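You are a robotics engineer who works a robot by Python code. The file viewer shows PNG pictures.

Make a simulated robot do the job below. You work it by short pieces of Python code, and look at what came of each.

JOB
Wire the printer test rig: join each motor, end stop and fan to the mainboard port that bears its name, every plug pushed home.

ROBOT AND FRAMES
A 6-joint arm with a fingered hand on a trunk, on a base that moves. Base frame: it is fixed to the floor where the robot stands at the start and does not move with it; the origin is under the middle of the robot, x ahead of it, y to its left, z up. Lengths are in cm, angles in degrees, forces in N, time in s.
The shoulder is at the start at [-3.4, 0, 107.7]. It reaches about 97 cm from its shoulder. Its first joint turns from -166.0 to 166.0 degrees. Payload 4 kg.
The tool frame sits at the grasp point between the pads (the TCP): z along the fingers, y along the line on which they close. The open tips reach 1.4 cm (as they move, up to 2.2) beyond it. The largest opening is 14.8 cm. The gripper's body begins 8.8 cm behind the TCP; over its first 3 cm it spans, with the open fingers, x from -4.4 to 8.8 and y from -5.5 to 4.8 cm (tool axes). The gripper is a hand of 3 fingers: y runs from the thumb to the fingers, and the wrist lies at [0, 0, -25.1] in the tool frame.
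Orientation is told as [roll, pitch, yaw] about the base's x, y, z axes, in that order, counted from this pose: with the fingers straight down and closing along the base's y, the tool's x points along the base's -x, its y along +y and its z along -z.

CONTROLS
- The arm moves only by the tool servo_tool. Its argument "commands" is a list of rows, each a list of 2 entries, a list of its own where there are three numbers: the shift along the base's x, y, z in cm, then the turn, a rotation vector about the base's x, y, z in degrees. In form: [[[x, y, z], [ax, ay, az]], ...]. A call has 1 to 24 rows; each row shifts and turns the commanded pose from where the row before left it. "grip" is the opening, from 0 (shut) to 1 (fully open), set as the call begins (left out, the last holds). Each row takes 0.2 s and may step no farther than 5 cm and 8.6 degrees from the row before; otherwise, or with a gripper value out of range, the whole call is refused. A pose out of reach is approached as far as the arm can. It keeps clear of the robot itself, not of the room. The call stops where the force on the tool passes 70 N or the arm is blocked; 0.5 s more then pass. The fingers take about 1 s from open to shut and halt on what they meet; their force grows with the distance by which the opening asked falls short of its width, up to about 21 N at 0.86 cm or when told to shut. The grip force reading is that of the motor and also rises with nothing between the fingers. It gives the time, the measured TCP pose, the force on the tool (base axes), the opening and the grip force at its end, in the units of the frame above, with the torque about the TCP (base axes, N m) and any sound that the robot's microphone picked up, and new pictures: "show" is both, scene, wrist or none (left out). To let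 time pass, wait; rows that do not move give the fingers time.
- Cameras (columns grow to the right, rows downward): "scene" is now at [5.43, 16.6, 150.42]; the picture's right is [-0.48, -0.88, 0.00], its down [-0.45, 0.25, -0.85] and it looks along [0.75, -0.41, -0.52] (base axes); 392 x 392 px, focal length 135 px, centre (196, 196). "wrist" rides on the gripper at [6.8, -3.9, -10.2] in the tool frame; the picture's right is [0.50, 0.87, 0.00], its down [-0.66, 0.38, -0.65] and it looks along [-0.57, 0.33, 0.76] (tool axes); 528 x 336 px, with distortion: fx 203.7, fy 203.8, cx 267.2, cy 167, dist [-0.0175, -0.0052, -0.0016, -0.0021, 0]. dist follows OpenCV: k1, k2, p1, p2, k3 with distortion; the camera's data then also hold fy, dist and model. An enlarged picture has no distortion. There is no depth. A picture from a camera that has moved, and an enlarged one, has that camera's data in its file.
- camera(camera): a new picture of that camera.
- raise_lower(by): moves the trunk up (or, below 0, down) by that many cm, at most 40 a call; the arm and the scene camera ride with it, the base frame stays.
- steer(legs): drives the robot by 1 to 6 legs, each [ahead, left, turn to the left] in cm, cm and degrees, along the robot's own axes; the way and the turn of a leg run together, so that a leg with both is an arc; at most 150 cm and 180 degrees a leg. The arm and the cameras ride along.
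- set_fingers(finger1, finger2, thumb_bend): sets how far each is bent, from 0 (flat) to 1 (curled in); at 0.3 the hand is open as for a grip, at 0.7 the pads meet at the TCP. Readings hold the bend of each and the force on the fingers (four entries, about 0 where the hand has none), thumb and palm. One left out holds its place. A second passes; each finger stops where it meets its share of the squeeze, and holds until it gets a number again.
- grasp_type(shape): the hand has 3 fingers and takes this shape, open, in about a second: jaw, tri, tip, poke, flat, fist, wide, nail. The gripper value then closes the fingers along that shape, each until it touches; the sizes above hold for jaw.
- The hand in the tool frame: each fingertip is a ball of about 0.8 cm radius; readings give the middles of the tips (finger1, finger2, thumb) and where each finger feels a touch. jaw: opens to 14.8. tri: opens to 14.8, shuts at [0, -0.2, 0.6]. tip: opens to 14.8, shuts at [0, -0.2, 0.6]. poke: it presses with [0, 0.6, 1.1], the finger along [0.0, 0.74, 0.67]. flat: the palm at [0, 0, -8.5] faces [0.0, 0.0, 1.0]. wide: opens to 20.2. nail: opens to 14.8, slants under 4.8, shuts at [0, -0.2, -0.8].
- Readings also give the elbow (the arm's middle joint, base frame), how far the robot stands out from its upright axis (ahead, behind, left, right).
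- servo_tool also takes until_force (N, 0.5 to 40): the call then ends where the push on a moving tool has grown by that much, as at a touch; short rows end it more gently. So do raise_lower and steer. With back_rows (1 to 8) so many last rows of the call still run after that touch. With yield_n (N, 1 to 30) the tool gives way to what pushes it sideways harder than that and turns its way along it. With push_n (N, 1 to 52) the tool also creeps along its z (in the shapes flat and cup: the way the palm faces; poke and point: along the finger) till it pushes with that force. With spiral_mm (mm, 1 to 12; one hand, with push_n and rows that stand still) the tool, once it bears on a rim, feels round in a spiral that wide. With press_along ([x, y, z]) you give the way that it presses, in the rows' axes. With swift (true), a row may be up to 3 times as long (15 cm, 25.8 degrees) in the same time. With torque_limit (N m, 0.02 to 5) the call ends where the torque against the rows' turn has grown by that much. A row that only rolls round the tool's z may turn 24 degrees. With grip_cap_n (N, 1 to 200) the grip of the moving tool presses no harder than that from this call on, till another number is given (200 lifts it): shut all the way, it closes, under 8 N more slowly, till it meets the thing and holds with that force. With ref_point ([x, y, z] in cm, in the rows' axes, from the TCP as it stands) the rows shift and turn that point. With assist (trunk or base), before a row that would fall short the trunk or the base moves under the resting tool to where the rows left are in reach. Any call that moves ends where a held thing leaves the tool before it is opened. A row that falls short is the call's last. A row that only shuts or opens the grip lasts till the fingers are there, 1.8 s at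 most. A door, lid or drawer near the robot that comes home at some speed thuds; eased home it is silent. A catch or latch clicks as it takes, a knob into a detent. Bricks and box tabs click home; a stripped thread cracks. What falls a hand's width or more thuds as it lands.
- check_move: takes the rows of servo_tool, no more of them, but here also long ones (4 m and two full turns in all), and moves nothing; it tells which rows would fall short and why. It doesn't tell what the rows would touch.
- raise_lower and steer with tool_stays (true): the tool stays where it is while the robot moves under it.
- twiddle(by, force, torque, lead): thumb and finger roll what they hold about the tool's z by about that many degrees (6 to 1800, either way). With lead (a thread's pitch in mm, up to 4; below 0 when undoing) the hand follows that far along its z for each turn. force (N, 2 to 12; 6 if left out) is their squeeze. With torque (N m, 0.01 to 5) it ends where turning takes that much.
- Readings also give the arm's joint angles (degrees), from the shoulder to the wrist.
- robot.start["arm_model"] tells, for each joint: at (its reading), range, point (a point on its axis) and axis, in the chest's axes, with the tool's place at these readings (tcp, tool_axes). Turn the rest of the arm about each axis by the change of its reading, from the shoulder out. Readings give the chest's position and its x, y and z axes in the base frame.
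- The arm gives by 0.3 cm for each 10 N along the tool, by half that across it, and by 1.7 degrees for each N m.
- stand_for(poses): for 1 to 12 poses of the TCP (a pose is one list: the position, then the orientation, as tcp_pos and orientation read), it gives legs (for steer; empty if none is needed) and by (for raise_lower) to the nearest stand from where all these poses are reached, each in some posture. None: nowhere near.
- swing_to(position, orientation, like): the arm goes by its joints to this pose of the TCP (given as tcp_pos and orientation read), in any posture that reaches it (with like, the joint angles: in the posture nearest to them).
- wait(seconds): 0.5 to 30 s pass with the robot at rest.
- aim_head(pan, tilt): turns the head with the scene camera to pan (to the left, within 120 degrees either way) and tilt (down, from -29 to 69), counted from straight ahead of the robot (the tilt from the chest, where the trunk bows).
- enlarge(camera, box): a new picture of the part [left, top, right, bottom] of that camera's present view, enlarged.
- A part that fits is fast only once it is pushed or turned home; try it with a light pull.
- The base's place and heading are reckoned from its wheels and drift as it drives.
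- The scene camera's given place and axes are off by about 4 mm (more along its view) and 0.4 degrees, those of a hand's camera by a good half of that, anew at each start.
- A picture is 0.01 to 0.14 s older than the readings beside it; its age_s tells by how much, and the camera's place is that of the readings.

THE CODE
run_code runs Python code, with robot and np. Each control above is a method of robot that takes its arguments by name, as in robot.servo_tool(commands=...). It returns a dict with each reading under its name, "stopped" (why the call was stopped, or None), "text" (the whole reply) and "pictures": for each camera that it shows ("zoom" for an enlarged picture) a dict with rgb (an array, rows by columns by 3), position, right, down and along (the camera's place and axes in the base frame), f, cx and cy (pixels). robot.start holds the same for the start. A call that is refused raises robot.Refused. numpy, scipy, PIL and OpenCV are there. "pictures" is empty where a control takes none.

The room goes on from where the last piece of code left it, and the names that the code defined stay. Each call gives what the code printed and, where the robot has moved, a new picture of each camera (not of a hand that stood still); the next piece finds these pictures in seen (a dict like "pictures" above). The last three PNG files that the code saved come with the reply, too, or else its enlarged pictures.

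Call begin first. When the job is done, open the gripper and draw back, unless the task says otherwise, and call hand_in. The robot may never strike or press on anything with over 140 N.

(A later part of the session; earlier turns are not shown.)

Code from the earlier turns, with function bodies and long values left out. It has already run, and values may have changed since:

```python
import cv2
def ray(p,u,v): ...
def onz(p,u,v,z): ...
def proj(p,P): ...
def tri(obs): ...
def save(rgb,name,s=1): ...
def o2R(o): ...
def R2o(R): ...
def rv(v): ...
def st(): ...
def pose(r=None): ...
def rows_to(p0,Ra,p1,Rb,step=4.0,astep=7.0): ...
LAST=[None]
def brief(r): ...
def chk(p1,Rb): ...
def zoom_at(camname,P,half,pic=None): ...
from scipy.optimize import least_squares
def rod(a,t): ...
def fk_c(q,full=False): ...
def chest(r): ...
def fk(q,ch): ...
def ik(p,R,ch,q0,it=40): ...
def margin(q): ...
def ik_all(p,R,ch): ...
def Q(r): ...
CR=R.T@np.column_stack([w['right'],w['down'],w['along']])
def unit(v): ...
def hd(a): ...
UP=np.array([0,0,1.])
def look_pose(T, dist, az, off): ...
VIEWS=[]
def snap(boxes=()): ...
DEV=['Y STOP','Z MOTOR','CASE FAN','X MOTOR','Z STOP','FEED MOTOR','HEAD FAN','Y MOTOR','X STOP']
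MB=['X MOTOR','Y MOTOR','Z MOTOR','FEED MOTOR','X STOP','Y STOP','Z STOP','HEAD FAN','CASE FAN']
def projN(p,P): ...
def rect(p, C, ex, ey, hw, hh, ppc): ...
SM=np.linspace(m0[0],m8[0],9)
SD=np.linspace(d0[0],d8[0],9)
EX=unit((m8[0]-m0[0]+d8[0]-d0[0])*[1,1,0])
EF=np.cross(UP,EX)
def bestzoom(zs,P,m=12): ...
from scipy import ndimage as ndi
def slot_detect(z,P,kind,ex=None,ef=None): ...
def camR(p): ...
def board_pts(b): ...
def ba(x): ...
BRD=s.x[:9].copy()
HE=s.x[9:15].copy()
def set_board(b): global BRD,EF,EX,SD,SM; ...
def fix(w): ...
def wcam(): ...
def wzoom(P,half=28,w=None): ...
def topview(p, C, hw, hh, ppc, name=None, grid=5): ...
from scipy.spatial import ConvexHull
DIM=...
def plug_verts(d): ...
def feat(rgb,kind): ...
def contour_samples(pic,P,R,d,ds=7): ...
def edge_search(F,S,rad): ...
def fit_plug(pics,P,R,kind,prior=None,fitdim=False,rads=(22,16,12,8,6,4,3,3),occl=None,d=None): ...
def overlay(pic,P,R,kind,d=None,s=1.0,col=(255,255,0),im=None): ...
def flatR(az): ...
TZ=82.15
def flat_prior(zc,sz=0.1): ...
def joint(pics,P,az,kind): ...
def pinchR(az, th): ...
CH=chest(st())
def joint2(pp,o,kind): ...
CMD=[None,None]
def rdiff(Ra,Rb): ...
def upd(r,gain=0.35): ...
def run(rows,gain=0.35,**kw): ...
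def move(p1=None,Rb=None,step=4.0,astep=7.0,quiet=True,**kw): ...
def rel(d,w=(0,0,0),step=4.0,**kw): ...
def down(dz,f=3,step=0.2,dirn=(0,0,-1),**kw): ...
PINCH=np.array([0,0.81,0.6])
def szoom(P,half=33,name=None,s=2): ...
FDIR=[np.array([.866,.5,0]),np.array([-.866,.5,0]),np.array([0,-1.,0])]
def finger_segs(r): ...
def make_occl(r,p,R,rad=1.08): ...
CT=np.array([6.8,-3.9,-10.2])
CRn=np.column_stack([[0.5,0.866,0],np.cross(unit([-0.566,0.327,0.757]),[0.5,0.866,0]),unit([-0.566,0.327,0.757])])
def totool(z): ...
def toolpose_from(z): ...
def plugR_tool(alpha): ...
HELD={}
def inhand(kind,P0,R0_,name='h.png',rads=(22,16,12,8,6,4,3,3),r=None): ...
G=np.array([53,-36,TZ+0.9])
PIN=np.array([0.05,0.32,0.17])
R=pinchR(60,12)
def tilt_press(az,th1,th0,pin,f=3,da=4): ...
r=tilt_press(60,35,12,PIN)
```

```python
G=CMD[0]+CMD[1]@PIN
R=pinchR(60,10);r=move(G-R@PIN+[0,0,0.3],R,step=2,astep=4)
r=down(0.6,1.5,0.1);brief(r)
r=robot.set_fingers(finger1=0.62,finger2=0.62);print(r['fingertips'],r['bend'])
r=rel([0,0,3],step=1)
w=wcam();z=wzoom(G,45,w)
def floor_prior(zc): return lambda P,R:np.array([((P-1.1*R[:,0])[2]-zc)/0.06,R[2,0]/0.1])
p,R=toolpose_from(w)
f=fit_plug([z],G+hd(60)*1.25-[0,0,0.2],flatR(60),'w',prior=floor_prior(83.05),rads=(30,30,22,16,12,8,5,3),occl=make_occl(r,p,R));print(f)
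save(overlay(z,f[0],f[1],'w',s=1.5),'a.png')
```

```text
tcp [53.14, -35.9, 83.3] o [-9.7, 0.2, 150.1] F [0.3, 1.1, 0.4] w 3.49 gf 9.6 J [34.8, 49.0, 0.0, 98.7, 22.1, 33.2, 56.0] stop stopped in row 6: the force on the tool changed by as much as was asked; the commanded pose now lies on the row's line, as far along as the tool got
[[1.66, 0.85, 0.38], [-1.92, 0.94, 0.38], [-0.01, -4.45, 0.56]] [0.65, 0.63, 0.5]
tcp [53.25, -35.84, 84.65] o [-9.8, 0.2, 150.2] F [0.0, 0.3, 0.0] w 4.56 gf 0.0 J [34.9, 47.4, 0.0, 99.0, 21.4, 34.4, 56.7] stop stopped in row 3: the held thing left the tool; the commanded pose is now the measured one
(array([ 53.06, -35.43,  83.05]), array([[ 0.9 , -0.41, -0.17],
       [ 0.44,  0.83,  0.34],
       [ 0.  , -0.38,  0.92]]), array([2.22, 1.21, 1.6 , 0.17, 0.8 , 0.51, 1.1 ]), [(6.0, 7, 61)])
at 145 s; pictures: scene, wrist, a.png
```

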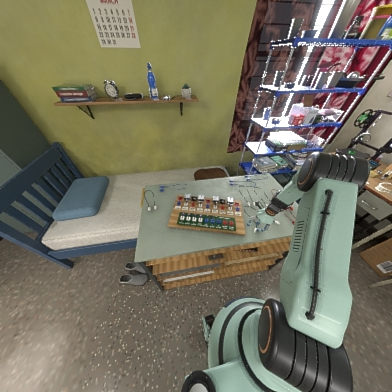

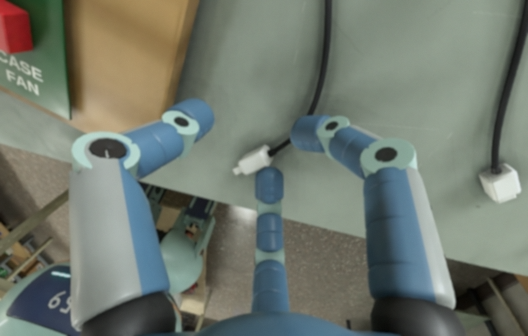

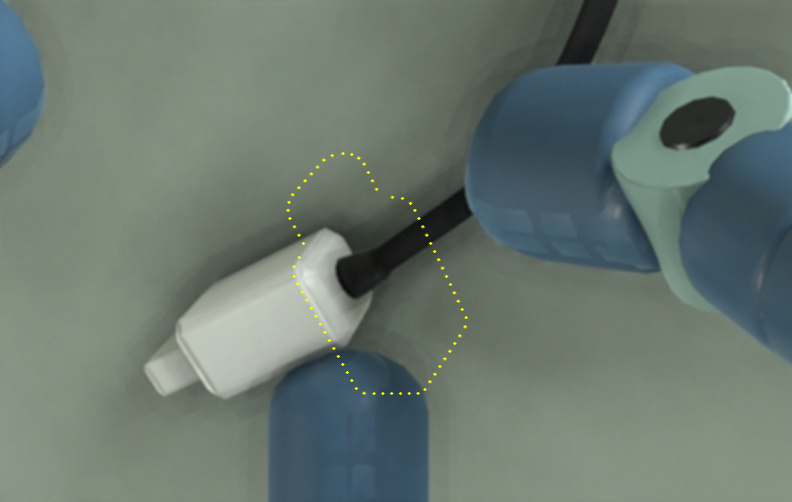

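```python
upd(st());r=rel([0,0,8],step=2)
for b in [0,0.15,0.75,0.8,0.85,0.9,1.0]:
    r=robot.set_fingers(finger1=0.5,finger2=0.5,thumb_bend=b);r=robot.set_fingers(thumb_bend=b);print(b,r['fingertips'][2],r['bend'],r['finger forces'])
for b in [0.6,0.63,0.66,0.69]:
    r=robot.set_fingers(finger1=b,finger2=b);print(b,r['fingertips'],r['bend'],r['finger forces'])
r=robot.set_fingers(finger1=0.66,finger2=0.66)
szoom([53,-38,92],33,'a.png');
```

```text
0 [0.01, -11.53, -1.73] [0.5, 0.5, 0.07] [0.0, 0.0, 0.0, 0.0, 0.0, 0.1]
0.15 [-0.01, -10.29, -0.48] [0.5, 0.5, 0.25] [0.1, 0.0, 0.0, 0.0, 0.0, 0.0]
0.75 [0.01, 0.11, 0.07] [0.5, 0.5, 0.75] [0.1, 0.1, 0.0, 0.0, 0.0, 0.0]
0.8 [-0.01, 1.24, -1.34] [0.5, 0.5, 0.85] [0.1, 0.0, 0.0, 0.0, 0.0, 0.0]
0.85 [-0.01, 1.78, -2.19] [0.5, 0.5, 0.87] [0.0, 0.0, 0.0, 0.1, 0.0, 0.0]
0.9 [0.0, 2.1, -2.63] [0.5, 0.5, 0.95] [0.0, 0.1, 0.0, 0.0, 0.0, 0.1]
1.0 [-0.05, 2.88, -3.88] [0.5, 0.5, 1.0] [0.0, 0.0, 0.1, 0.0, 0.0, 0.0]
0.6 [[2.27, 1.27, 0.61], [-2.3, 1.32, 0.58], [-0.05, 2.88, -3.88]] [0.6, 0.6, 1.0] [0.0, 0.0, 0.0, 0.0, 0.0, 0.1]
0.63 [[1.74, 1.08, 0.53], [-1.78, 1.08, 0.56], [-0.05, 2.88, -3.88]] [0.63, 0.63, 1.0] [0.0, 0.0, 0.0, 0.1, 0.0, 0.0]
0.66 [[1.23, 0.73, 0.56], [-1.28, 0.8, 0.62], [-0.05, 2.88, -3.88]] [0.66, 0.66, 1.0] [0.1, 0.1, 0.0, 0.0, 0.0, 0.1]
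0.69 [[0.77, 0.48, 0.6], [-0.89, 0.55, 0.68], [-0.04, 2.84, -4.1]] [0.69, 0.69, 1.0] [0.1, 0.0, 0.0, 0.0, 0.0, 0.1]
at 168 s; pictures: scene, wrist, a.png
```

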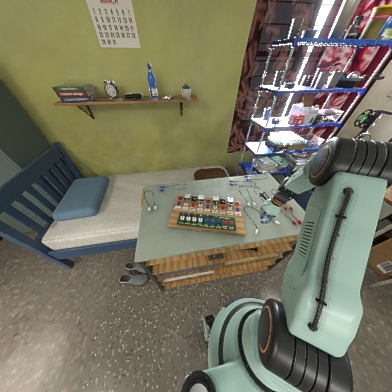

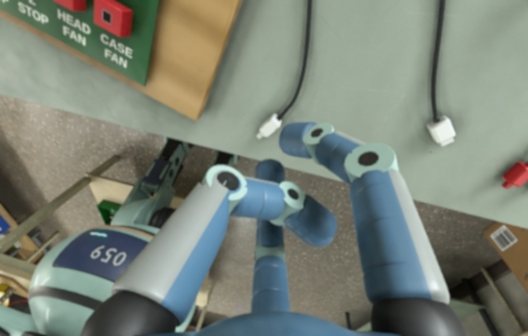

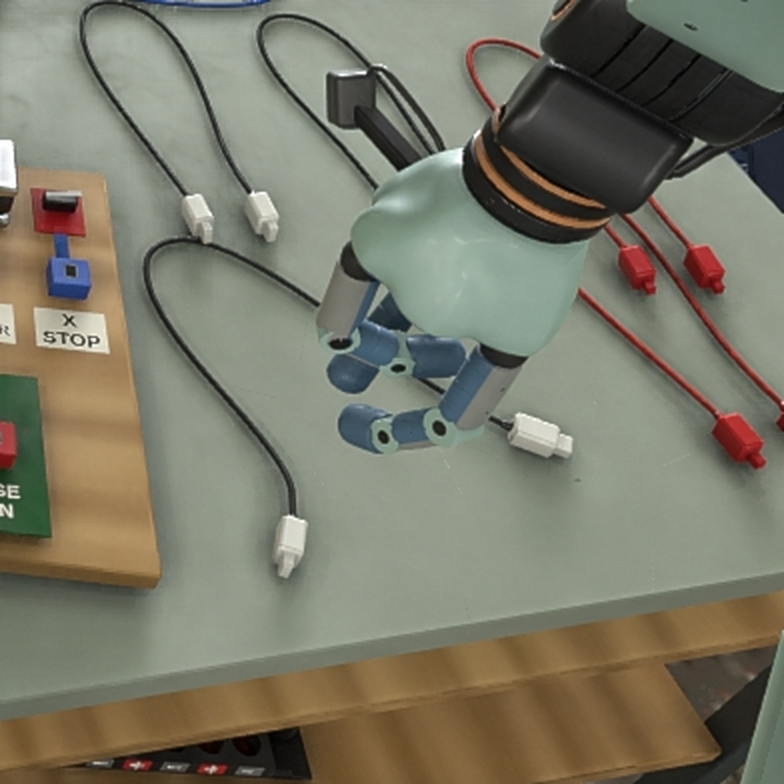

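```python
def B2W(u,v,z): return np.array([BRD[0],BRD[1],0])+u*EX+v*EF+z*UP
def W2B(P):
    q=np.array(P,float)-[BRD[0],BRD[1],0];return np.stack([q@EX,q@EF,q[...,2]],-1)
Vf=[fix(v[1]) for v in VIEWS]
for nm,ob in {'FR':[(0,58,60),(2,672-528,14),(1,44,45)],'FL':[(0,463,61),(1,462,41)],'BR':[(2,704-528,264),(5,81,720-672)],'BL':[(3,338,585-336),(4,964-528,398-336)],
  'pcbFR':[(1,90,54),(2,728-528,25),(0,102,71)],'pcbBR':[(2,737-528,135),(5,247,714-672)],'shaft':[(2,764-528,275),(5,120,796-672)]}.items():
    X,e=tri([(Vf[i],u,v) for i,u,v in ob]);print(nm,W2B(X),e)
im=rect(Vf[1],B2W(0,6,83.65),EX,-EF,28,18,20).copy()
for u in range(-25,26,5):
    for v in range(-10,25,5): cv2.circle(im,(int((u+28)*20),int((24-v)*20)),2,(255,255,0),-1)
save(im,'a.png')
```

```text
FR [23.92 -6.09 83.95] [array([-0.6,  0.2]), array([-0., -0.]), array([ 0.6, -0.1])]
FL [-23.18  -6.04  84.93] [array([-0.7,  0.2]), array([ 0.7, -0.2])]
BR [23.11 19.56 86.6 ] [array([-2.5,  0.3]), array([2., 3.])]
BL [-23.21  20.68  85.5 ] [array([1.5, 0.4]), array([-1.4,  1.9])]
pcbFR [18.54 -4.89 84.37] [array([-0.4,  0.4]), array([0.4, 0.5]), array([-0.1, -0.7])]
pcbBR [18.22  5.11 85.47] [array([-0.1, -0. ]), array([0. , 0.2])]
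shaft [15.4  17.52 90.35] [array([-0.6, -0. ]), array([0.3, 0.6])]
at 168 s; pictures: a.png
```

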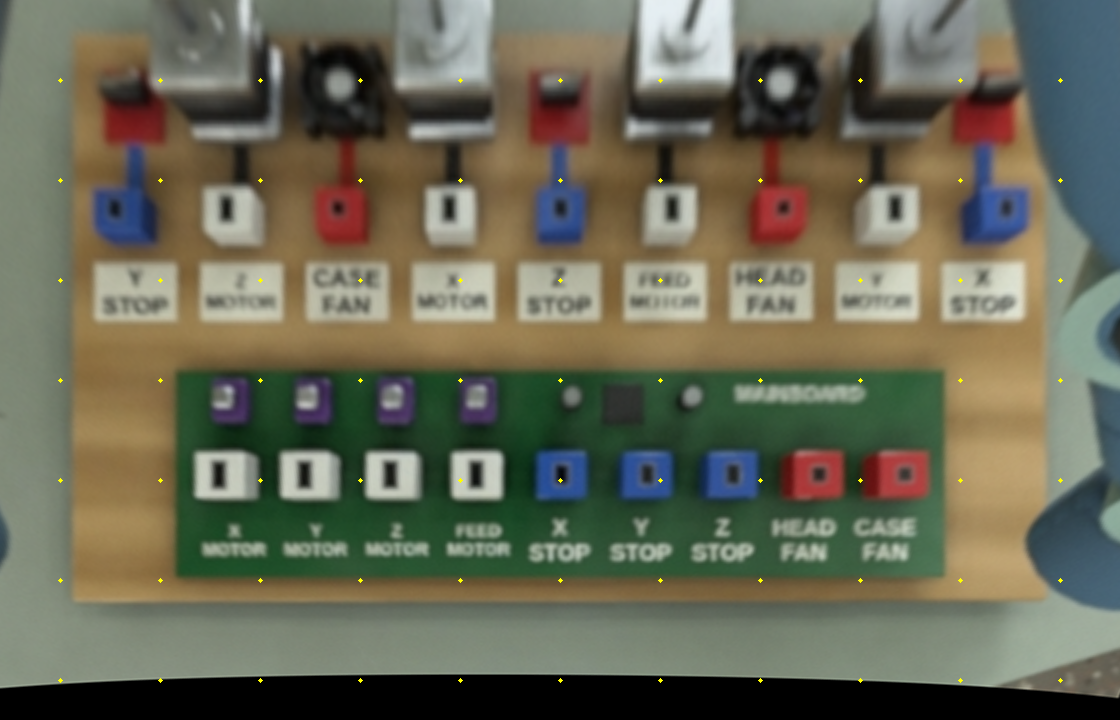

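```python
PLUGGED=set()
def boxes():
    B=[(-23.9,23.9,-6.0,22,84.1),(-18.6,18.6,-4.7,5.2,84.7),(-17,8,2.5,5,85.9)]
    for k in range(9):
        u=(k-4)*3.9;B.append((u-1.1,u+1.1,-1.1,1.1,86.1))
        if ('M',k) in PLUGGED:B.append((u-.6,u+.6,-.8,.8,88.3))
        u=(k-4)*5.2;B.append((u-1.1,u+1.1,11.4,13.6,85.5))
        if ('D',k) in PLUGGED:B.append((u-.6,u+.6,11.7,13.3,87.7))
        if 'MOTOR' in DEV[k]:B+=[(u-2.2,u+2.2,16.3,21,88.2),(u-.3,u+.3,18.2,19,90.4)]
        else:B.append((u-2,u+2,16.3,21,85.8))
    return np.array(B)
def hand_spheres(rt=1.62,thumb='curl'):
    S=[]
    for dv in FDIR[:2]:
        t=dv*rt+[0,0,0.5];pip=dv*(4.35+0.55*(rt-1.9))+[0,0,-4.35];base=dv*2.6+[0,0,-9.4]
        S+=[np.r_[q,0.85] for q in np.linspace(t,pip,6)[:2]]+[np.r_[q,0.98] for q in np.linspace(t,pip,6)[2:]]+[np.r_[q,1.0] for q in np.linspace(pip,base,5)[1:]]
    S+=[np.r_[q,1.0] for q in np.linspace([0,2.9,-3.9],[0,-2.3,-3.7],5)]+[np.r_[q,1.0] for q in np.linspace([0,-2.3,-3.7],[0,-2.6,-9.4],5)]
    for a in range(0,360,30):
        S+=[np.r_[3.4*hd(a)+[0,0,-10.3],1.5],np.r_[2.6*hd(a)+[0,0,-12.5],1.6]]
    S+=[np.r_[0,0,z,3.3] for z in (-15,-17,-19)]+[np.r_[0,0,z,5.0] for z in (-22,-25)]
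    S+=[np.r_[7.3,-4.2,-11,1.9],np.r_[7.5,-4.4,-13,1.5],np.r_[5.5,-3.2,-12,1.2]]
    return np.array(S)
def clearance(p,R,rt=1.62,skip_tips=True):
    S=hand_spheres(rt);W=W2B(p+S[:,:3]@R.T);rad=S[:,3];B=boxes()
    du=np.maximum(np.maximum(B[None,:,0]-W[:,None,0],W[:,None,0]-B[None,:,1]),0)
    dv=np.maximum(np.maximum(B[None,:,2]-W[:,None,1],W[:,None,1]-B[None,:,3]),0)
    dz=np.maximum(W[:,None,2]-B[None,:,4],0)
    d=np.sqrt(du**2+dv**2+dz**2).min(1)-rad
    dt=W[:,2]-TZ-rad
    if skip_tips: dt[[0,1,10,11]]=9
    return round(float(d.min()),2),round(float(dt.min()),2)
def ikq(p,R,q0=None):
    if q0 is not None:
        q,e=ik(p,R,CH,q0);return q if e<0.05 else None
    c=[q for q in ik_all(p,R,CH) if q[4]>0];return c[0] if c else None
def seg_mask(rgb,kind):
    im=rgb.astype(np.float32);r,g,b=im[...,0],im[...,1],im[...,2]
    if kind=='r':return (r-g)/(r+g+20)>0.3
    if kind=='b':return ((b-g)/(b+g+20)>0.2)&(b>60)
    return (g-r<7)&(r-b<22)&(r>110)
def find_plug(kind,P0,az=None,w=None,r=None,name='f.png',half=40,zf=None,rolls=(0,90)):
    # P0: guess of the body's middle. Coarse search over heading and roll, then an outline fit.
    r=r or st();w=w or wcam();zf=TZ+0.12 if zf is None else zf
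    z=wzoom(P0,half,w);p,R=toolpose_from(w);oc=make_occl(r,p,R)
    m=seg_mask(cv2.GaussianBlur(z['rgb'],(0,0),1.5),kind).astype(np.uint8)
    ks=int(0.42*z['f']/np.linalg.norm(P0-z['position']))|1
    m2=cv2.morphologyEx(m,cv2.MORPH_OPEN,cv2.getStructuringElement(cv2.MORPH_ELLIPSE,(ks,ks)))
    lab,n=ndi.label(m2);uv0=proj(z,P0);Pc=np.array(P0,float)
    cs=[(np.hypot(*(np.array(ndi.center_of_mass(lab==i))[::-1]-uv0)),i) for i in range(1,n+1) if (lab==i).sum()>6*ks*ks]
    if cs:
        i=min(cs)[1];v,u=ndi.center_of_mass(lab==i);Pc=onz(z,u+.5,v+.5,zf+0.75)
    F=feat(z['rgb'],kind);cand=[]
    for a in (range(0,360,12) if az is None else az+np.arange(-24,25,8)):
        for ro in rolls:
            Rp=flatR(a)@rv([ro,0,0]);Pp=Pc+Rp[:,0]*0.95
            S=contour_samples(z,Pp,Rp,DIM[kind]);off,wt=edge_search(F,S,14)
            cand.append(((wt*np.exp(-(off/8)**2)).mean(),a,ro,Pp,Rp))
    cand.sort(key=lambda c:-c[0]);best=None;done=[]
    for c in cand:
        if any(abs((c[1]-a+180)%360-180)<30 and c[2]==ro for a,ro in done):continue
        done.append(c[1:3])
        def pr(P,R):
            low=0.8*abs(R[2,2])+0.6*abs(R[2,1])+0.9*abs(R[2,0])
            return np.array([((P-1.1*R[:,0])[2]-low-zf)/0.08,R[2,0]/0.12])
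        f=fit_plug([z],c[3],c[4],kind,prior=pr,rads=(18,14,10,7,5,3),occl=oc)
        sc=f[3][0][0]/f[3][0][2]
        if best is None or sc>best[0]:best=(sc,f)
        if len(done)>=(6 if az is None else 2):break
    P,R=best[1][:2]
    if R[2,2]<-0.5 or (abs(R[2,2])<=0.5 and R[2,1]<0):R=R@rv([180,0,0])
    print('plug mid',P-1.1*R[:,0],'az %.1f pitch %.1f roll %.1f'%(np.degrees(np.arctan2(R[1,0],R[0,0])),np.degrees(np.arcsin(R[2,0])),np.degrees(np.arctan2(R[2,1],R[2,2]))),best[1][3])
    if name:save(overlay(z,P,R,kind),name)
    return P,R
w=wcam();P0=onz(w,270,125,83.1);print(P0)
PA,RA=find_plug('w',P0,w=w,name='a.png')
P0=onz(w,441,131,83.1);print(P0)
PB,RB=find_plug('w',P0,w=w,name='b.png',half=45)
def azof(R): return np.degrees(np.arctan2(R[1,0],R[0,0]))
for P,Rp in ((PA,RA),(PB,RB)):
  for th in (62,55,45,35,25,10):
    R=pinchR(azof(Rp),th);p=P-1.7*Rp[:,0]-R@PINCH;q=ikq(p,R)
    print(th,None if q is None else (q.round(),round(margin(q))),clearance(p,R,2.1))
```

```text
[ 50.77 -34.58  83.1 ]
plug mid [ 50.73 -34.64  83.16] az 134.7 pitch 1.6 roll 3.6 [(42.0, 43, 45)]
[ 51.47 -51.66  83.1 ]
plug mid [ 51.48 -51.28  83.34] az 98.8 pitch 4.8 roll -34.9 [(16.0, 28, 49)]
62 None (4.3, 0.26)
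55 (array([ 32.,  90.,  24.,   4., 118.,   2.]), -3) (4.3, 0.6)
45 (array([32., 75., 51.,  4., 96.,  1.]), 19) (4.36, 0.96)
35 (array([32., 65., 67.,  4., 80.,  1.]), 35) (4.4, 1.28)
25 (array([32., 58., 80.,  4., 64.,  1.]), 51) (4.38, 1.56)
10 (array([31., 49., 97.,  4., 41.,  0.]), 50) (4.33, 1.9)
62 None (20.34, 0.41)
55 None (20.36, 0.75)
45 None (20.37, 1.1)
35 None (20.39, 1.42)
25 (array([46., 81., 29., 13., 90., 22.]), 25) (19.68, 1.71)
10 (array([44., 64., 62.,  9., 60., 22.]), 54) (17.33, 2.05)
at 169 s; pictures: scene, wrist, a.png, b.png
```

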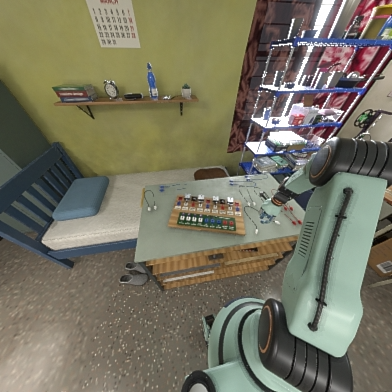

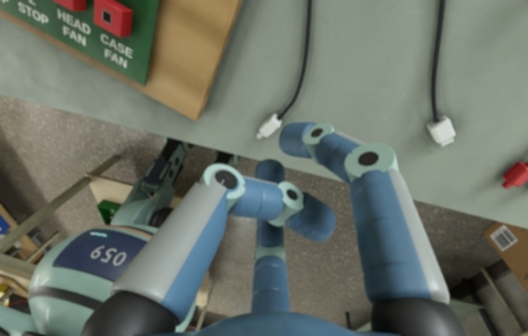

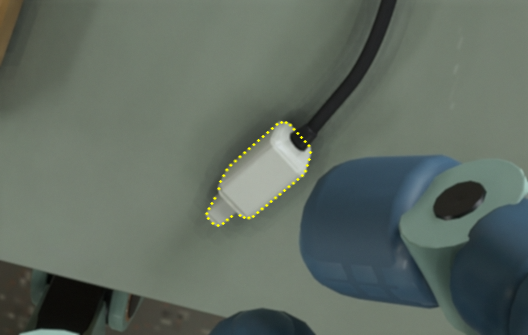

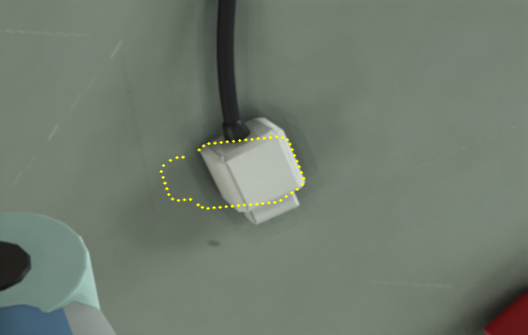

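```python
def jmove(p,R,q1=None,n=None,show=False):
    # follow a joint-space line by Cartesian rows
    r=st();upd(r);q0=Q(r);q1=ikq(p,R) if q1 is None else q1
    N=int(np.abs(q1-q0).max()/2)+2;W=[fk(q,CH) for q in np.linspace(q0,q1,N)]
    e0=CMD[0]-W[0][0];w0=rdiff(CMD[1],W[0][1])
    W=[(a+e0*(1-i/(N-1)),rv(w0*(1-i/(N-1)))@B) for i,(a,B) in enumerate(W)];W[-1]=(np.array(p,float),R)
    return W
def follow(W,step=3.0,astep=6.5,**kw):
    rows=[];p0,Ra=CMD;i=0
    while i<len(W):
        j=i
        while j+1<len(W) and np.linalg.norm(W[j+1][0]-p0)<step and np.linalg.norm(rdiff(W[j+1][1],Ra))<astep:j+=1
        rows+=rows_to(p0,Ra,W[j][0],W[j][1],4.5,8);p0,Ra=W[j];i=j+1
    r=run(rows,**kw)
    if r['stopped']:brief(r)
    return r
def line(p0,Ra,p1,Rb,pt=np.zeros(3),n=None):
    # straight line of the tool point pt, with a steady turn
    w=rdiff(Rb,Ra);a=p0+Ra@pt;b=p1+Rb@pt
    n=n or int(max(np.linalg.norm(b-a)/1.0,np.linalg.norm(w)/2.5))+1
    out=[]
    for t in np.arange(1,n+1)/n:
        R=rv(w*t)@Ra;out.append((a+(b-a)*t-R@pt,R))
    return out
def vet(W,q=None,rt=2.0):
    q=Q(LAST[0]) if q is None else q;mm=99;cl=99;jump=0;ct=99
    for p,R in W:
        q2,e=ik(p,R,CH,q)
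        if e>0.1:return dict(ok=False,why='reach',at=p)
        jump=max(jump,np.abs(q2-q).max());q=q2;mm=min(mm,margin(q));c=clearance(p,R,rt);cl=min(cl,c[0]);ct=min(ct,c[1])
    return dict(ok=bool(mm>2 and cl>0.2 and ct>0.1 and jump<25),margin=round(mm),clear=cl,table=ct,jump=round(jump),q=q.round())
def go(p,R,pt=np.zeros(3),force=False,**kw):
    W=line(CMD[0],CMD[1],np.array(p,float),R,pt);v=vet(W)
    if not v['ok'] and not force: raise RuntimeError(str(v))
    return follow(W,**kw)
def fingers(b,**kw):
    r=robot.set_fingers(finger1=b,finger2=b,**kw);LAST[0]=r;return r
TOUCH=np.array([0,0.78,0.7])
th=45
R=pinchR(azof(RA),th);G=PA-1.7*RA[:,0]
upd(st());fingers(0.625)
r=go(G+[0,0,7]-R@TOUCH,R);r=go(G+[0,0,2.2]-R@TOUCH,R);brief(r);print(r['fingertips'])
PA,RA=find_plug('w',PA-1.1*RA[:,0],azof(RA),name='a.png',rolls=(0,))
```

```text
tcp [51.17, -35.04, 86.21] o [-45.0, -0.2, -135.3] F [0.1, -0.1, 0.6] w 3.62 gf 0.0 J [32.0, 72.1, 0.0, 52.2, 3.8, 97.2, 1.3] stop None
[[1.97, 1.06, 0.59], [-2.05, 1.21, 0.61], [0.04, 2.75, -3.77]]
plug mid [ 50.73 -34.68  83.11] az 134.9 pitch 0.4 roll 3.5 [(37.0, 37, 65)]
at 175 s; pictures: scene, wrist, a.png
```

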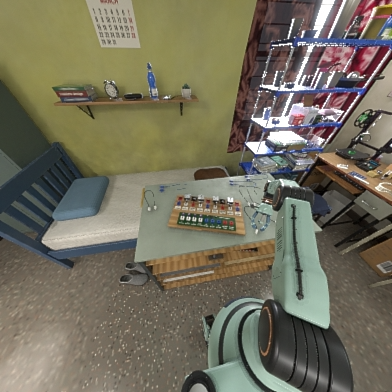

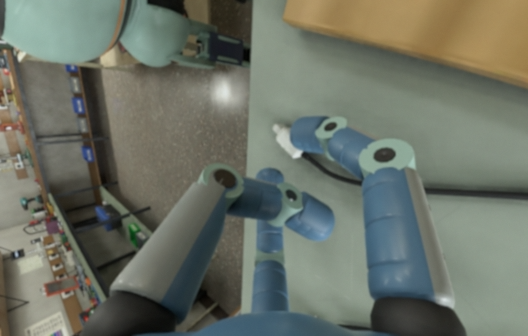

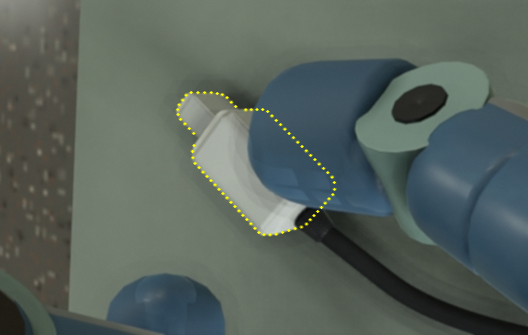

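```python
R=pinchR(azof(RA),th);G=PA-1.65*RA[:,0]
r=fingers(0.635);print(r['fingertips'])
r=move(G+[0,0,0.8]-R@TOUCH,R,step=1)
r=down(1.3,1.8,0.1);brief(r);print('touch pt',CMD[0]+CMD[1]@TOUCH,[CMD[0]+CMD[1]@t for t in r['fingertips'][:2]])
r=fingers(0.8);print(r['fingertips'],r['finger forces'],r['touch'],r['contact_force'])
r=rel([0,0,3],step=0.8);r=st();print(r['fingertips'],r['finger forces'],r['touch'])
inhand('w',np.array([0,0.35,0.2])+plugR_tool(45)@[1.6,0,0],plugR_tool(45),'a.png');
```

```text
[[1.79, 0.97, 0.62], [-1.82, 1.11, 0.56], [0.04, 2.75, -3.77]]
tcp [51.03, -35.02, 84.09] o [-45.0, -0.1, -135.4] F [0.1, 0.7, 5.1] w 3.62 gf 2.8 J [32.0, 75.0, 0.0, 50.2, 3.9, 96.4, 1.3] stop stopped in row 12: the force on the tool changed by as much as was asked; the commanded pose now lies on the row's line, as far along as the tool got
touch pt [ 51.07 -35.06  83.04] [array([ 52.48, -33.94,  82.96]), array([ 49.96, -36.43,  82.93])]
[[1.17, 0.59, 0.48], [-1.29, 0.56, 0.46], [-0.03, 2.69, -4.08]] [2.7, 2.7, 0.0, 0.1, 0.1, 0.1] [[0.44, 0.62, 0.51], [-0.66, 0.61, 0.53], None] [-1.0, 0.1, -0.6]
[[1.19, 0.6, 0.47], [-1.29, 0.56, 0.46], [-0.03, 2.69, -4.08]] [2.8, 2.8, 0.0, 0.0, 0.1, 0.0] [[0.48, 0.66, 0.53], [-0.66, 0.55, 0.6], None]
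in hand P [-0.07 -0.73  1.65] alpha 47.4 off [ 0.   -0.61  0.67] pinch in plug [-1.77 -0.02 -0.01] [(53.0, 67, 101)]
at 183 s; pictures: scene, wrist, a.png
```

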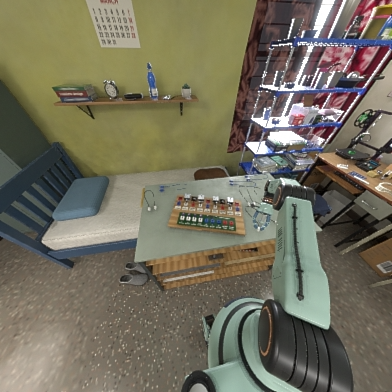

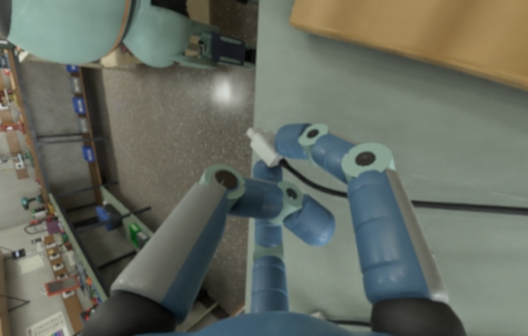

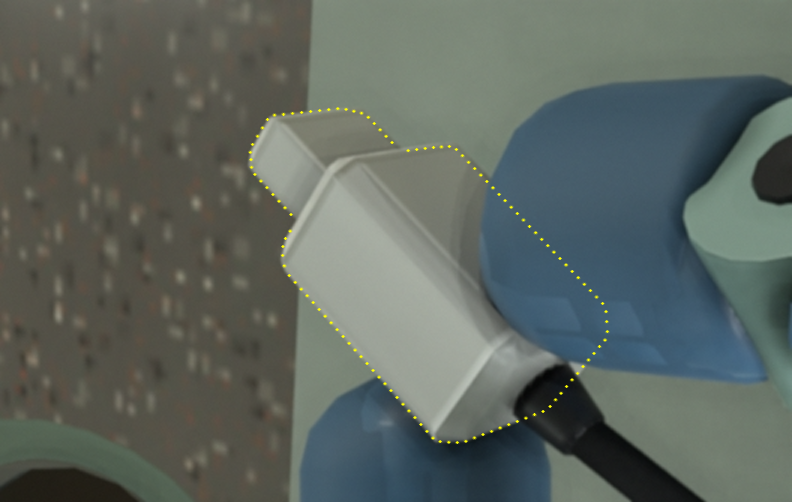

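```python
def pin_pt(r=None):
    r=r or LAST[0];ft=np.array(r['fingertips']);return (ft[0]+ft[1])/2+[0,0.02,0.08]
def held_alpha():
    R=HELD['R'];return np.degrees(np.arctan2(-R[1,0],R[2,0]))
def pivot_plan(side,v,a1,phi=None):
    pin=pin_pt();a0=held_alpha();phi=min(70,90-a0+25) if phi is None else phi
    az=BRD[2]+(90 if side>0 else -90);n=hd(az)
    Ra=pinchR(az,90-a0-phi);Rb=pinchR(az,90-a1-phi)
    V=(np.vstack(plug_verts(DIM[HELD['kind']]))@HELD['R'].T+HELD['P']-pin)@Ra.T
    T=V[24:][np.arange(12)%3>0];k=(T@n).argmax()
    zp=max(83.95-0.65-T[k,2],TZ+0.4-V[:,2].min())
    hz=(V@n)[V[:,2]+zp<84.0].max()
    C=B2W(side*23.9,v,zp)-n*hz
    return C,n,Ra,Rb,pin
def pivot(side,v,a1,phi=None,lift=4,pic=None):
    C,n,Ra,Rb,pin=pivot_plan(side,v,a1,phi);pre=C-1.5*n
    p0=CMD[0]+CMD[1]@pin
    W=line(CMD[0],CMD[1],pre+[0,0,lift]-Ra@pin,Ra,pin);W+=line(*W[-1],pre-Ra@pin,Ra,pin)
    W2=line(*W[-1],C-Ra@pin,Ra,pin);W3=line(*W2[-1],C-Rb@pin,Rb,pin);W4=line(*W3[-1],C-n*0.8-Rb@pin,Rb,pin);W4+=line(*W4[-1],C-n*0.8+[0,0,3]-Rb@pin,Rb,pin)
    vv=vet(W+W2+W3+W4,rt=1.4);print('pivot',C,vv)
    if not vv['ok']:raise RuntimeError('pivot path')
    follow(W,step=2.5,astep=5);r=follow(W2,step=0.5,until_force=5)
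    r=follow(W3,astep=3,until_force=6);print('F',r['contact_force'],r['finger forces'][:2])
    if pic:save(wzoom(C,50)['rgb'],pic)
    r=follow(W4,step=1.0)
    Rn=rv([a1-held_alpha(),0,0]);return inhand(HELD['kind'],pin+Rn@(HELD['P']-pin),Rn@HELD['R'],'h.png',rads=(30,22,16,12,8,6,4,3))
pivot(+1,0,20,pic='a.png');
```

```text
pivot [ 55.62 -30.69  85.24] {'ok': True, 'margin': 20, 'clear': 1.13, 'table': 4.06, 'jump': 6, 'q': array([ 26.,  40., 104.,   8.,  33.,  76.])}
F [-0.5, -1.2, -0.6] [2.8, 2.8]
in hand P [-0.03 -0.33  1.84] alpha 32.1 off [ 0.02 -0.3  -1.98] pinch in plug [-1.63  0.11 -0.09] [(57.0, 61, 97)]
at 193 s; pictures: scene, wrist, a.png, h.png
```

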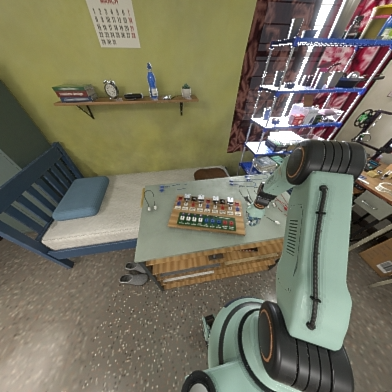

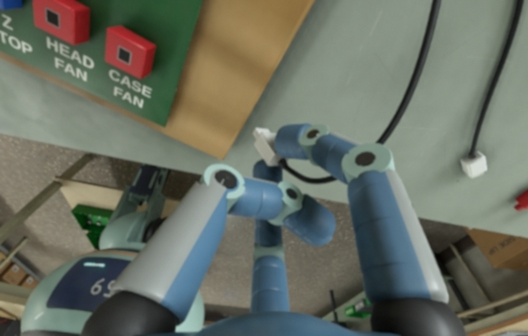

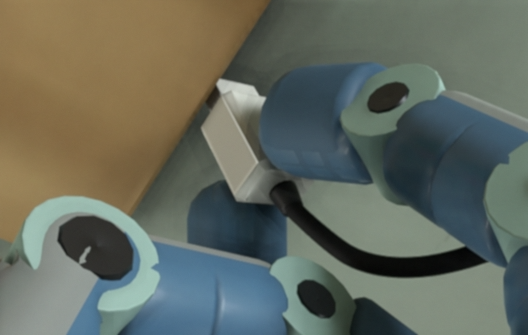

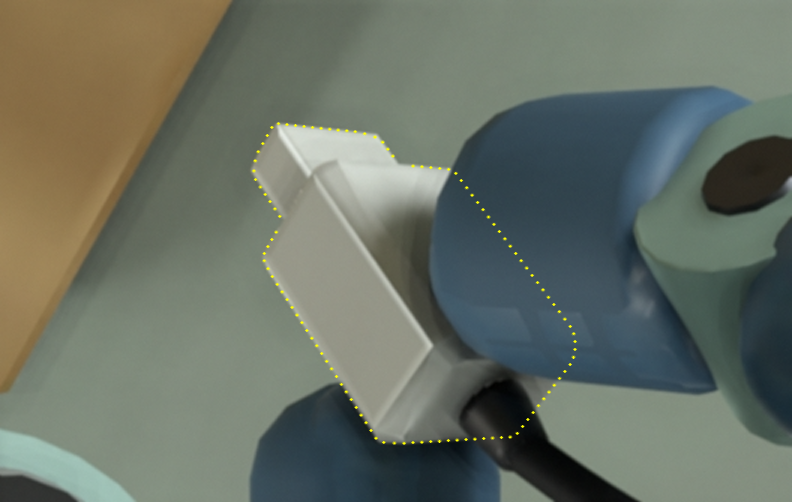

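```python
r=fingers(0.8);print(r['fingertips'],r['finger forces'],r['touch'])
r=st();print(r['fingertips'],r['finger forces'],r['touch'])
inhand('w',HELD['P']+[0,-0.15,-0.2],HELD['R'],'a.png');
```

```text
[[0.94, 0.17, 0.33], [-1.18, 0.26, 0.5], [0.03, 2.67, -4.24]] [7.7, 7.7, 0.1, 0.0, 0.0, 0.0] [[0.46, 0.15, 0.28], [-0.69, 0.22, 0.35], None]
[[0.94, 0.17, 0.33], [-1.18, 0.26, 0.5], [-0.01, 2.76, -4.08]] [7.6, 7.7, 0.1, 0.0, 0.0, 0.1] [[0.47, 0.19, 0.35], [-0.65, 0.24, 0.41], None]
in hand P [-0.08 -0.75  1.73] alpha 34.8 off [ 0.05  0.75 -3.73] pinch in plug [-1.63  0.09 -0.03] [(55.0, 61, 99)]
at 196 s; pictures: scene, wrist, a.png
```

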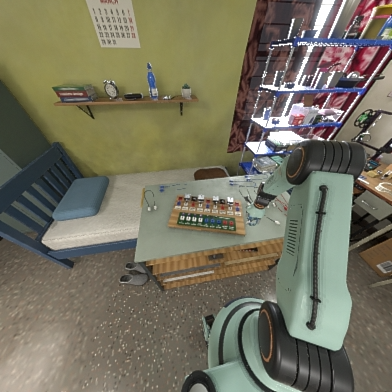

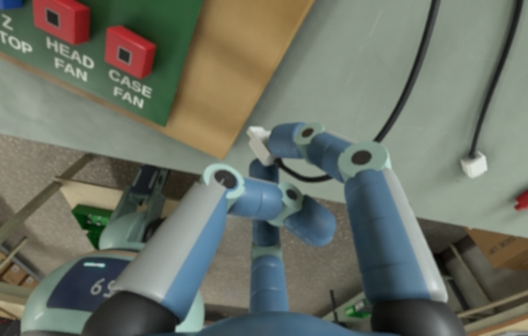

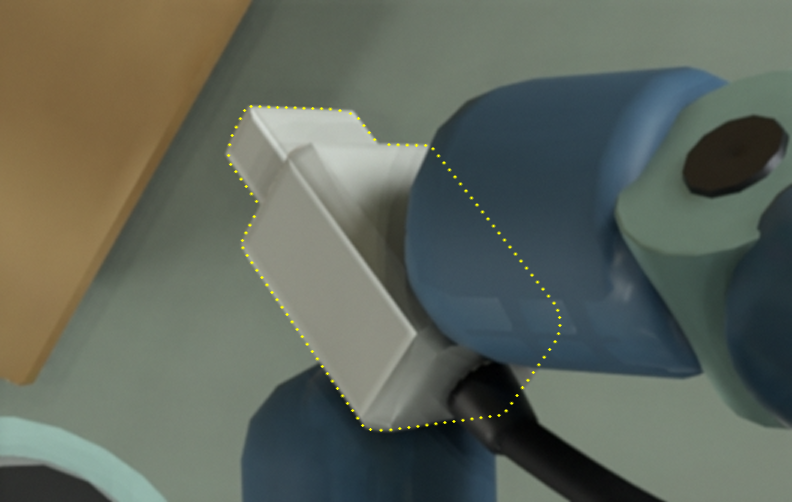

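```python
def sock(S): return (SM if S[0]=='M' else SD)[S[1]].copy()
def targetR(turn=0): return rv([0,0,turn])@np.column_stack([-UP,EX,-EF])
def ins_pose(S,h,turn=0):
    # h: height of the tongue's tip over the socket's top
    R=targetR(turn)@HELD['R'].T;return sock(S)+[0,0,h+0.8]-R@HELD['P'],R
S=('D',5)
p,R=ins_pose(S,1.0)
W=line(*CMD,CMD[0]+[0,0,5],CMD[1]);W+=line(*W[-1],p+[0,0,7],R);W+=line(*W[-1],p,R);print(vet(W,rt=1.4),clearance(*ins_pose(S,-0.8),1.4))
r=follow(W,step=2,astep=4);brief(r)
inhand('w',HELD['P'],HELD['R'],'a.png',rads=(10,8,6,4,3))
szoom([64,-28,86],40,'b.png');
```

```text
{'ok': True, 'margin': 34, 'clear': 2.54, 'table': 7.72, 'jump': 5, 'q': array([   0.,   44.,  104., -119.,   12.,  138.])} (0.96, 5.92)
tcp [76.0, -18.44, 89.14] o [34.8, 2.0, -121.6] F [0.0, -0.3, -1.0] w 3.74 gf 7.8 J [0.3, 44.3, 0.0, 104.1, -120.3, 12.0, 139.6] stop None
in hand P [-0.02 -0.79  1.66] alpha 35.9 off [ 0.03  0.54 -3.04] pinch in plug [-1.6   0.14 -0.07] [(55.0, 59, 99)]
at 205 s; pictures: scene, wrist, a.png, b.png
```

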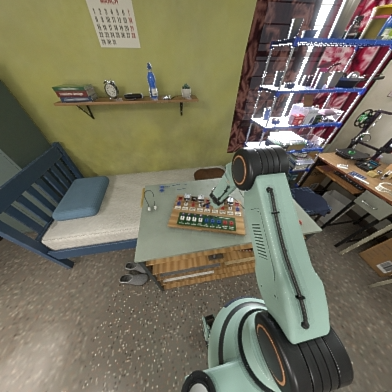

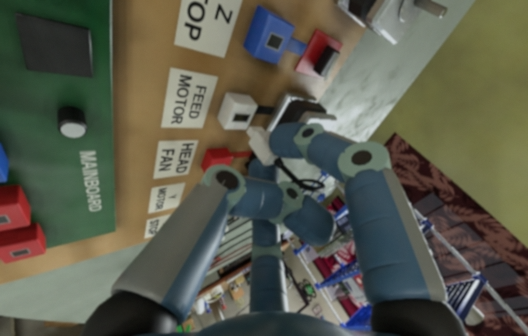

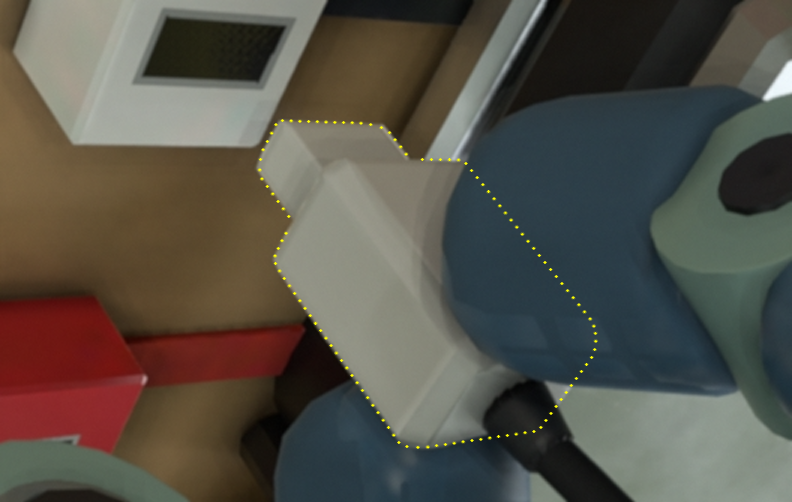

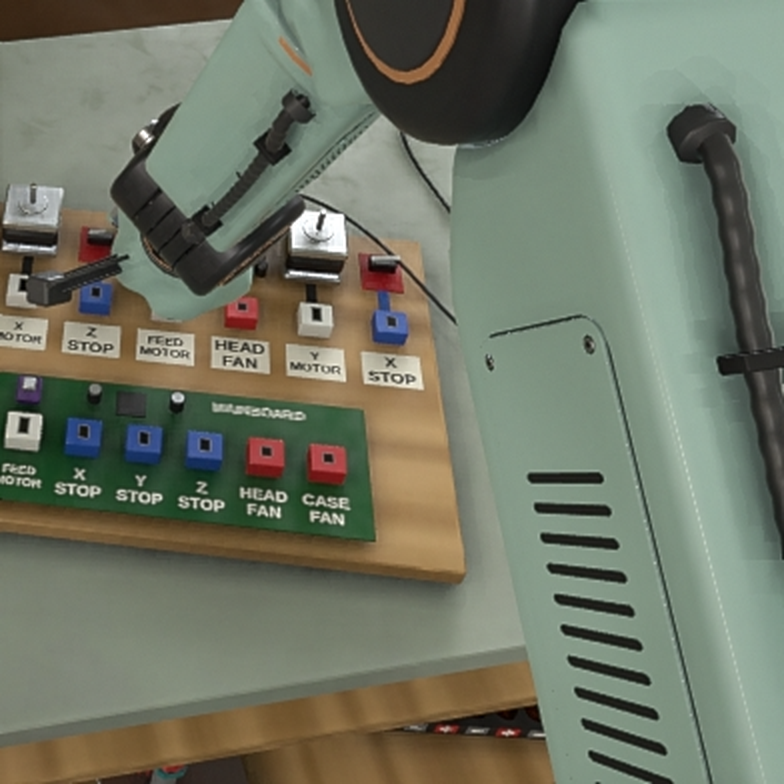

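```python
r=rel([0,0,3],step=1)
r=robot.raise_lower(by=-13,tool_stays=True);print(r['text'])
CH=chest(r);CMD[0]=None;upd(r)
SLOTL={'MOTOR':1.2,'STOP':0.88,'FAN':0.62}
def sname(S): return (MB if S[0]=='M' else DEV)[S[1]]
def slot_samples(S,n=9):
    L=[v for k,v in SLOTL.items() if k in sname(S)][0];Wd=0.6;C=sock(S);t=np.linspace(-.38,.38,n);X=[];N=[]
    for s in(-1,1):
        X+=[C+s*Wd/2*EX+a*L*EF for a in t];N+=[(EF,s*EX)]*n
        X+=[C+s*L/2*EF+a*Wd*EX for a in t];N+=[(EX,s*EF)]*n
    return np.array(X),np.array(N)
def fit_slots(items,hide=None,rads=(24,16,9,5,3),d0=None,extra=None):
    # items: (picture, socket). Returns the shift of the board as this camera pose sees it.
    d=np.zeros(3) if d0 is None else d0.copy()
    Fs=[-cv2.GaussianBlur(np.minimum(z['rgb'].max(2).astype(np.float32),130),(0,0),1.0) for z,S in items]
    for rad in rads:
        data=[]
        for (z,S),F in zip(items,Fs):
            X,N=slot_samples(S);uv=projN(z,X+d);tg=projN(z,X+d+0.05*N[:,0])-uv;ou=projN(z,X+d+0.05*N[:,1])-uv
            nr=np.stack([tg[:,1],-tg[:,0]],1);nr/=np.linalg.norm(nr,axis=1)[:,None];nr*=np.sign((nr*ou).sum(1))[:,None]
            A=np.c_[np.zeros((len(X),3)),uv,nr];off,wt=edge_search(F,A,rad)
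            if hide:wt=wt*~hide(z,X+d)
            data.append((z,X,uv,nr,off,wt))
        def res(x):
            o=[x/0.15]
            for z,X,uv,nr,off,wt in data:
                e=((projN(z,X+x)-uv)*nr).sum(1)-off;sc=max(1,rad/4)
                o.append(wt*np.sign(e)*np.sqrt(np.log1p((e/sc)**2))*0.7)
            if extra:o.append(extra(x))
            return np.concatenate(o)
        d=least_squares(res,d,x_scale=0.1,max_nfev=12).x
    return d,[(int((wt*(np.abs(off)<2)).sum()),int((wt>0).sum())) for *_,off,wt in data]
def slot_init(z,S):
    # coarse: darkest slot-shaped patch near the expected place
    L=[v for k,v in SLOTL.items() if k in sname(S)][0];ppc=40
    g=np.minimum(rect(z,sock(S),EX,-EF,1.5,1.8,ppc).max(2),130).astype(np.float32)
    T=np.full((int((L+.36)*ppc),int(.96*ppc)),130,np.float32);T[7:-7,7:-7]=30
    m=cv2.matchTemplate(g,T,cv2.TM_CCOEFF_NORMED);i,j=np.unravel_index(m.argmax(),m.shape)
    return ((j+T.shape[1]/2)/ppc-1.5)*EX-((i+T.shape[0]/2)/ppc-1.8)*EF,m.max()
def look(S,name='h.png',contact=False,quiet=False,rads=(10,8,6,4,3)):
    r=st();upd(r,0);w=wcam();kind=HELD['kind'];p,R=toolpose_from(w)
    tip=p+R@(HELD['P']+HELD['R'][:,0]*0.8)
    z=wzoom(0.35*sock(S)+0.65*(tip-R@HELD['R'][:,0]*1.0),38,w)
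    oc=make_occl(r,p,R);P0=p+R@HELD['P'];R0_=R@HELD['R'];ft=np.array(r['fingertips']);xm=(ft[0,0]+ft[1,0])/2
    def hide(pic,X):
        h=oc(pic,X);uv=projN(pic,X)
        for V in plug_verts(DIM[kind]):
            e=ConvexHull(projN(pic,P0+V@R0_.T)).equations;h|=(uv@e[:,:2].T+e[:,2]).max(1)<5
        return h
    def occ2(pic,X): return oc(pic,X)|((X[:,2]<sock(S)[2]+HELD.get('dz',0)+0.05)&(np.abs(X-sock(S))[:,:2].max(1)<1.3))
    pr=lambda P,Rp: np.r_[((R.T@(P-1.5*Rp[:,0]-p))[0]-xm)/0.1,(P-P0)/0.3,rdiff(Rp,R0_)/6]
    f=fit_plug([z],P0,R0_,kind,prior=pr,rads=rads,occl=occ2);P0,R0_=f[0],f[1]
    items=[(z,S)]
    for k in (S[1]-1,S[1]+1,S[1]+2):
        S2=(S[0],k)
        if 0<=k<9 and S2 not in PLUGGED:
            u,v=proj(w,sock(S2))
            if 20<u<508 and 12<v<324 and not hide(w,sock(S2)[None])[0]:items.append((wzoom(sock(S2),32,w),S2))
    d0,sc=slot_init(z,S)
    if sc<0.55 or np.linalg.norm(d0)>0.8:d0=HELD.get('d',np.zeros(3))
    tip=P0+0.8*R0_[:,0]
    d,q=fit_slots(items,hide,rads=(14,9,5,3,3),d0=d0,extra=(lambda x:np.array([(sock(S)[2]+x[2]-tip[2])/0.01])) if contact else None)
    HELD.update(P=R.T@(P0-p),R=R.T@R0_,z=z,d=d,dz=d[2])
    e=tip-sock(S)-d;ee=np.array([e@EX,e@EF,e[2]]);rot=rdiff(R0_,targetR(HELD.get('turn',0)));rr=np.array([rot@EX,rot@EF,rot[2]])
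    if not quiet:print('tip-slot u,v,z',ee,'rot',rr.round(1),'alpha %.1f'%held_alpha(),'plugfit',f[3],'slots',q,'init %.2f'%sc,'shift',d)
    if name:
        im=overlay(z,P0,R0_,kind,s=1.5)
        for uv in projN(z,slot_samples(S)[0]+d):cv2.circle(im,(int(uv[0]*1.5*16-8),int(uv[1]*1.5*16-8)),14,(0,255,0),-1,cv2.LINE_AA,4)
        save(im,name)
    return dict(e=e,ee=ee,rot=rot,tip_t=R.T@(tip-p),q=q,pq=f[3][0])
p,R=ins_pose(S,0.9);r=go(p,R,step=1.5);brief(r)
L1=look(S)
```

```text
clock: 208.8
tcp_pos: [75.88, -18.39, 92.24]
orientation: [34.8, 2.0, -121.6]
contact_force: [-0.1, -0.1, -1.0]
wrist_torque: [0.02, 0.02, 0.0]
gripper_width: 3.73
finger_force: 8.0
shape: fingers
bend: [0.7, 0.69, 1.0]
finger forces: [7.8, 7.7, 0.0, 0.0, 0.1, 0.1]
fingertips: [[0.94, 0.17, 0.33], [-1.18, 0.26, 0.5], [-0.03, 2.66, -4.25]]
touch: [[0.53, 0.21, 0.27], [-0.66, 0.36, 0.46], -]
joint angles: [0.2, 23.7, 0.0, 96.5, -34.2, 18.7, 51.6]
elbow: [35.2, -6.27, 132.3]
trunk travel left (down, up): [-18.4, 13.3]
robot x, y, heading: [15.28, -2.78, -9.8]
stands out: [65.3, 31.1, 34.7, 26.0]
chest position: [8.46, -1.42, 104.21]
chest axes: [[0.9678, -0.1723, -0.1836], [0.1752, 0.9845, 0.0], [0.1808, -0.0322, 0.983]]
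head pan, tilt: [-10.1, 45.0]
tcp [75.95, -18.53, 88.72] o [35.6, 1.2, -120.6] F [-0.3, 0.1, 0.5] w 3.73 gf 7.2 J [0.2, 26.6, 0.0, 98.4, -46.5, 14.9, 62.9] stop None
tip-slot u,v,z [0.19 0.36 0.68] rot [-1.   0.3  0.8] alpha 36.5 plugfit [(41.0, 47, 79)] slots [(36, 36), (36, 36), (1, 6)] init 0.95 shift [-0.14  0.24 -0.  ]
at 210 s; pictures: scene, wrist, h.png
```

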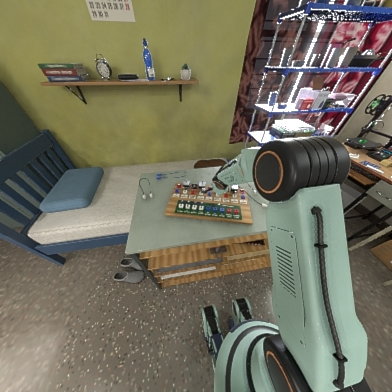

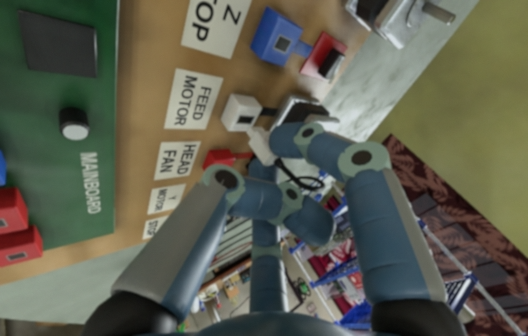

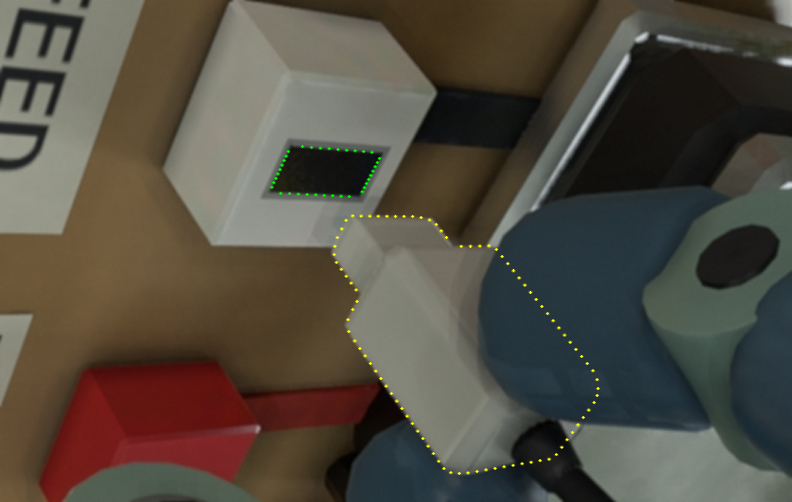

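```python
def correct(L,h=None,g=1.0,gr=1.0):
    tip=CMD[0]+CMD[1]@L['tip_t'];d=-g*L['e'].copy();d[2]=0 if h is None else h-L['e'][2]
    R=rv(-gr*L['rot'])@CMD[1]
    r=move(tip+d-R@L['tip_t'],R,step=0.5,astep=2,gain=0)
    return r
r=correct(L1,0.6)
L1=look(S,'a.png')
z0=CMD[0][2]
r=down(1.15,2,0.08);brief(r);print('went',z0-CMD[0][2])
r=robot.wait(seconds=0.6);print(r['mean force'],r['fingertips'],r['finger forces'])
L2=look(S,'b.png')
```

```text
tip-slot u,v,z [-0.03  0.06  0.64] rot [-0.3  0.4 -0.1] alpha 37.0 plugfit [(39.0, 42, 78)] slots [(32, 32), (34, 36), (2, 7)] init 0.95 shift [-0.23  0.26 -0.13]
tcp [75.51, -18.03, 87.78] o [36.7, 0.8, -121.1] F [0.2, -0.6, 0.7] w 3.71 gf 7.9 J [-0.5, 27.1, 0.0, 100.0, -58.8, 14.1, 76.0] stop stopped in row 14: the force on the tool changed by as much as was asked; the commanded pose now lies on the row's line, as far along as the tool got
went 1.039165190194808
[0.19, -0.23, 0.42] [[0.94, 0.17, 0.33], [-1.18, 0.26, 0.5], [0.0, 2.71, -4.18]] [7.9, 8.0, 0.1, 0.0, 0.0, 0.0]
tip-slot u,v,z [ 0.1   0.18 -0.37] rot [-1.   0.8  2.9] alpha 37.7 plugfit [(27.0, 31, 79)] slots [(0, 0), (31, 36), (0, 3)] init 0.55 shift [-0.33  0.24 -0.05]
at 216 s; pictures: scene, wrist, a.png, b.png
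```

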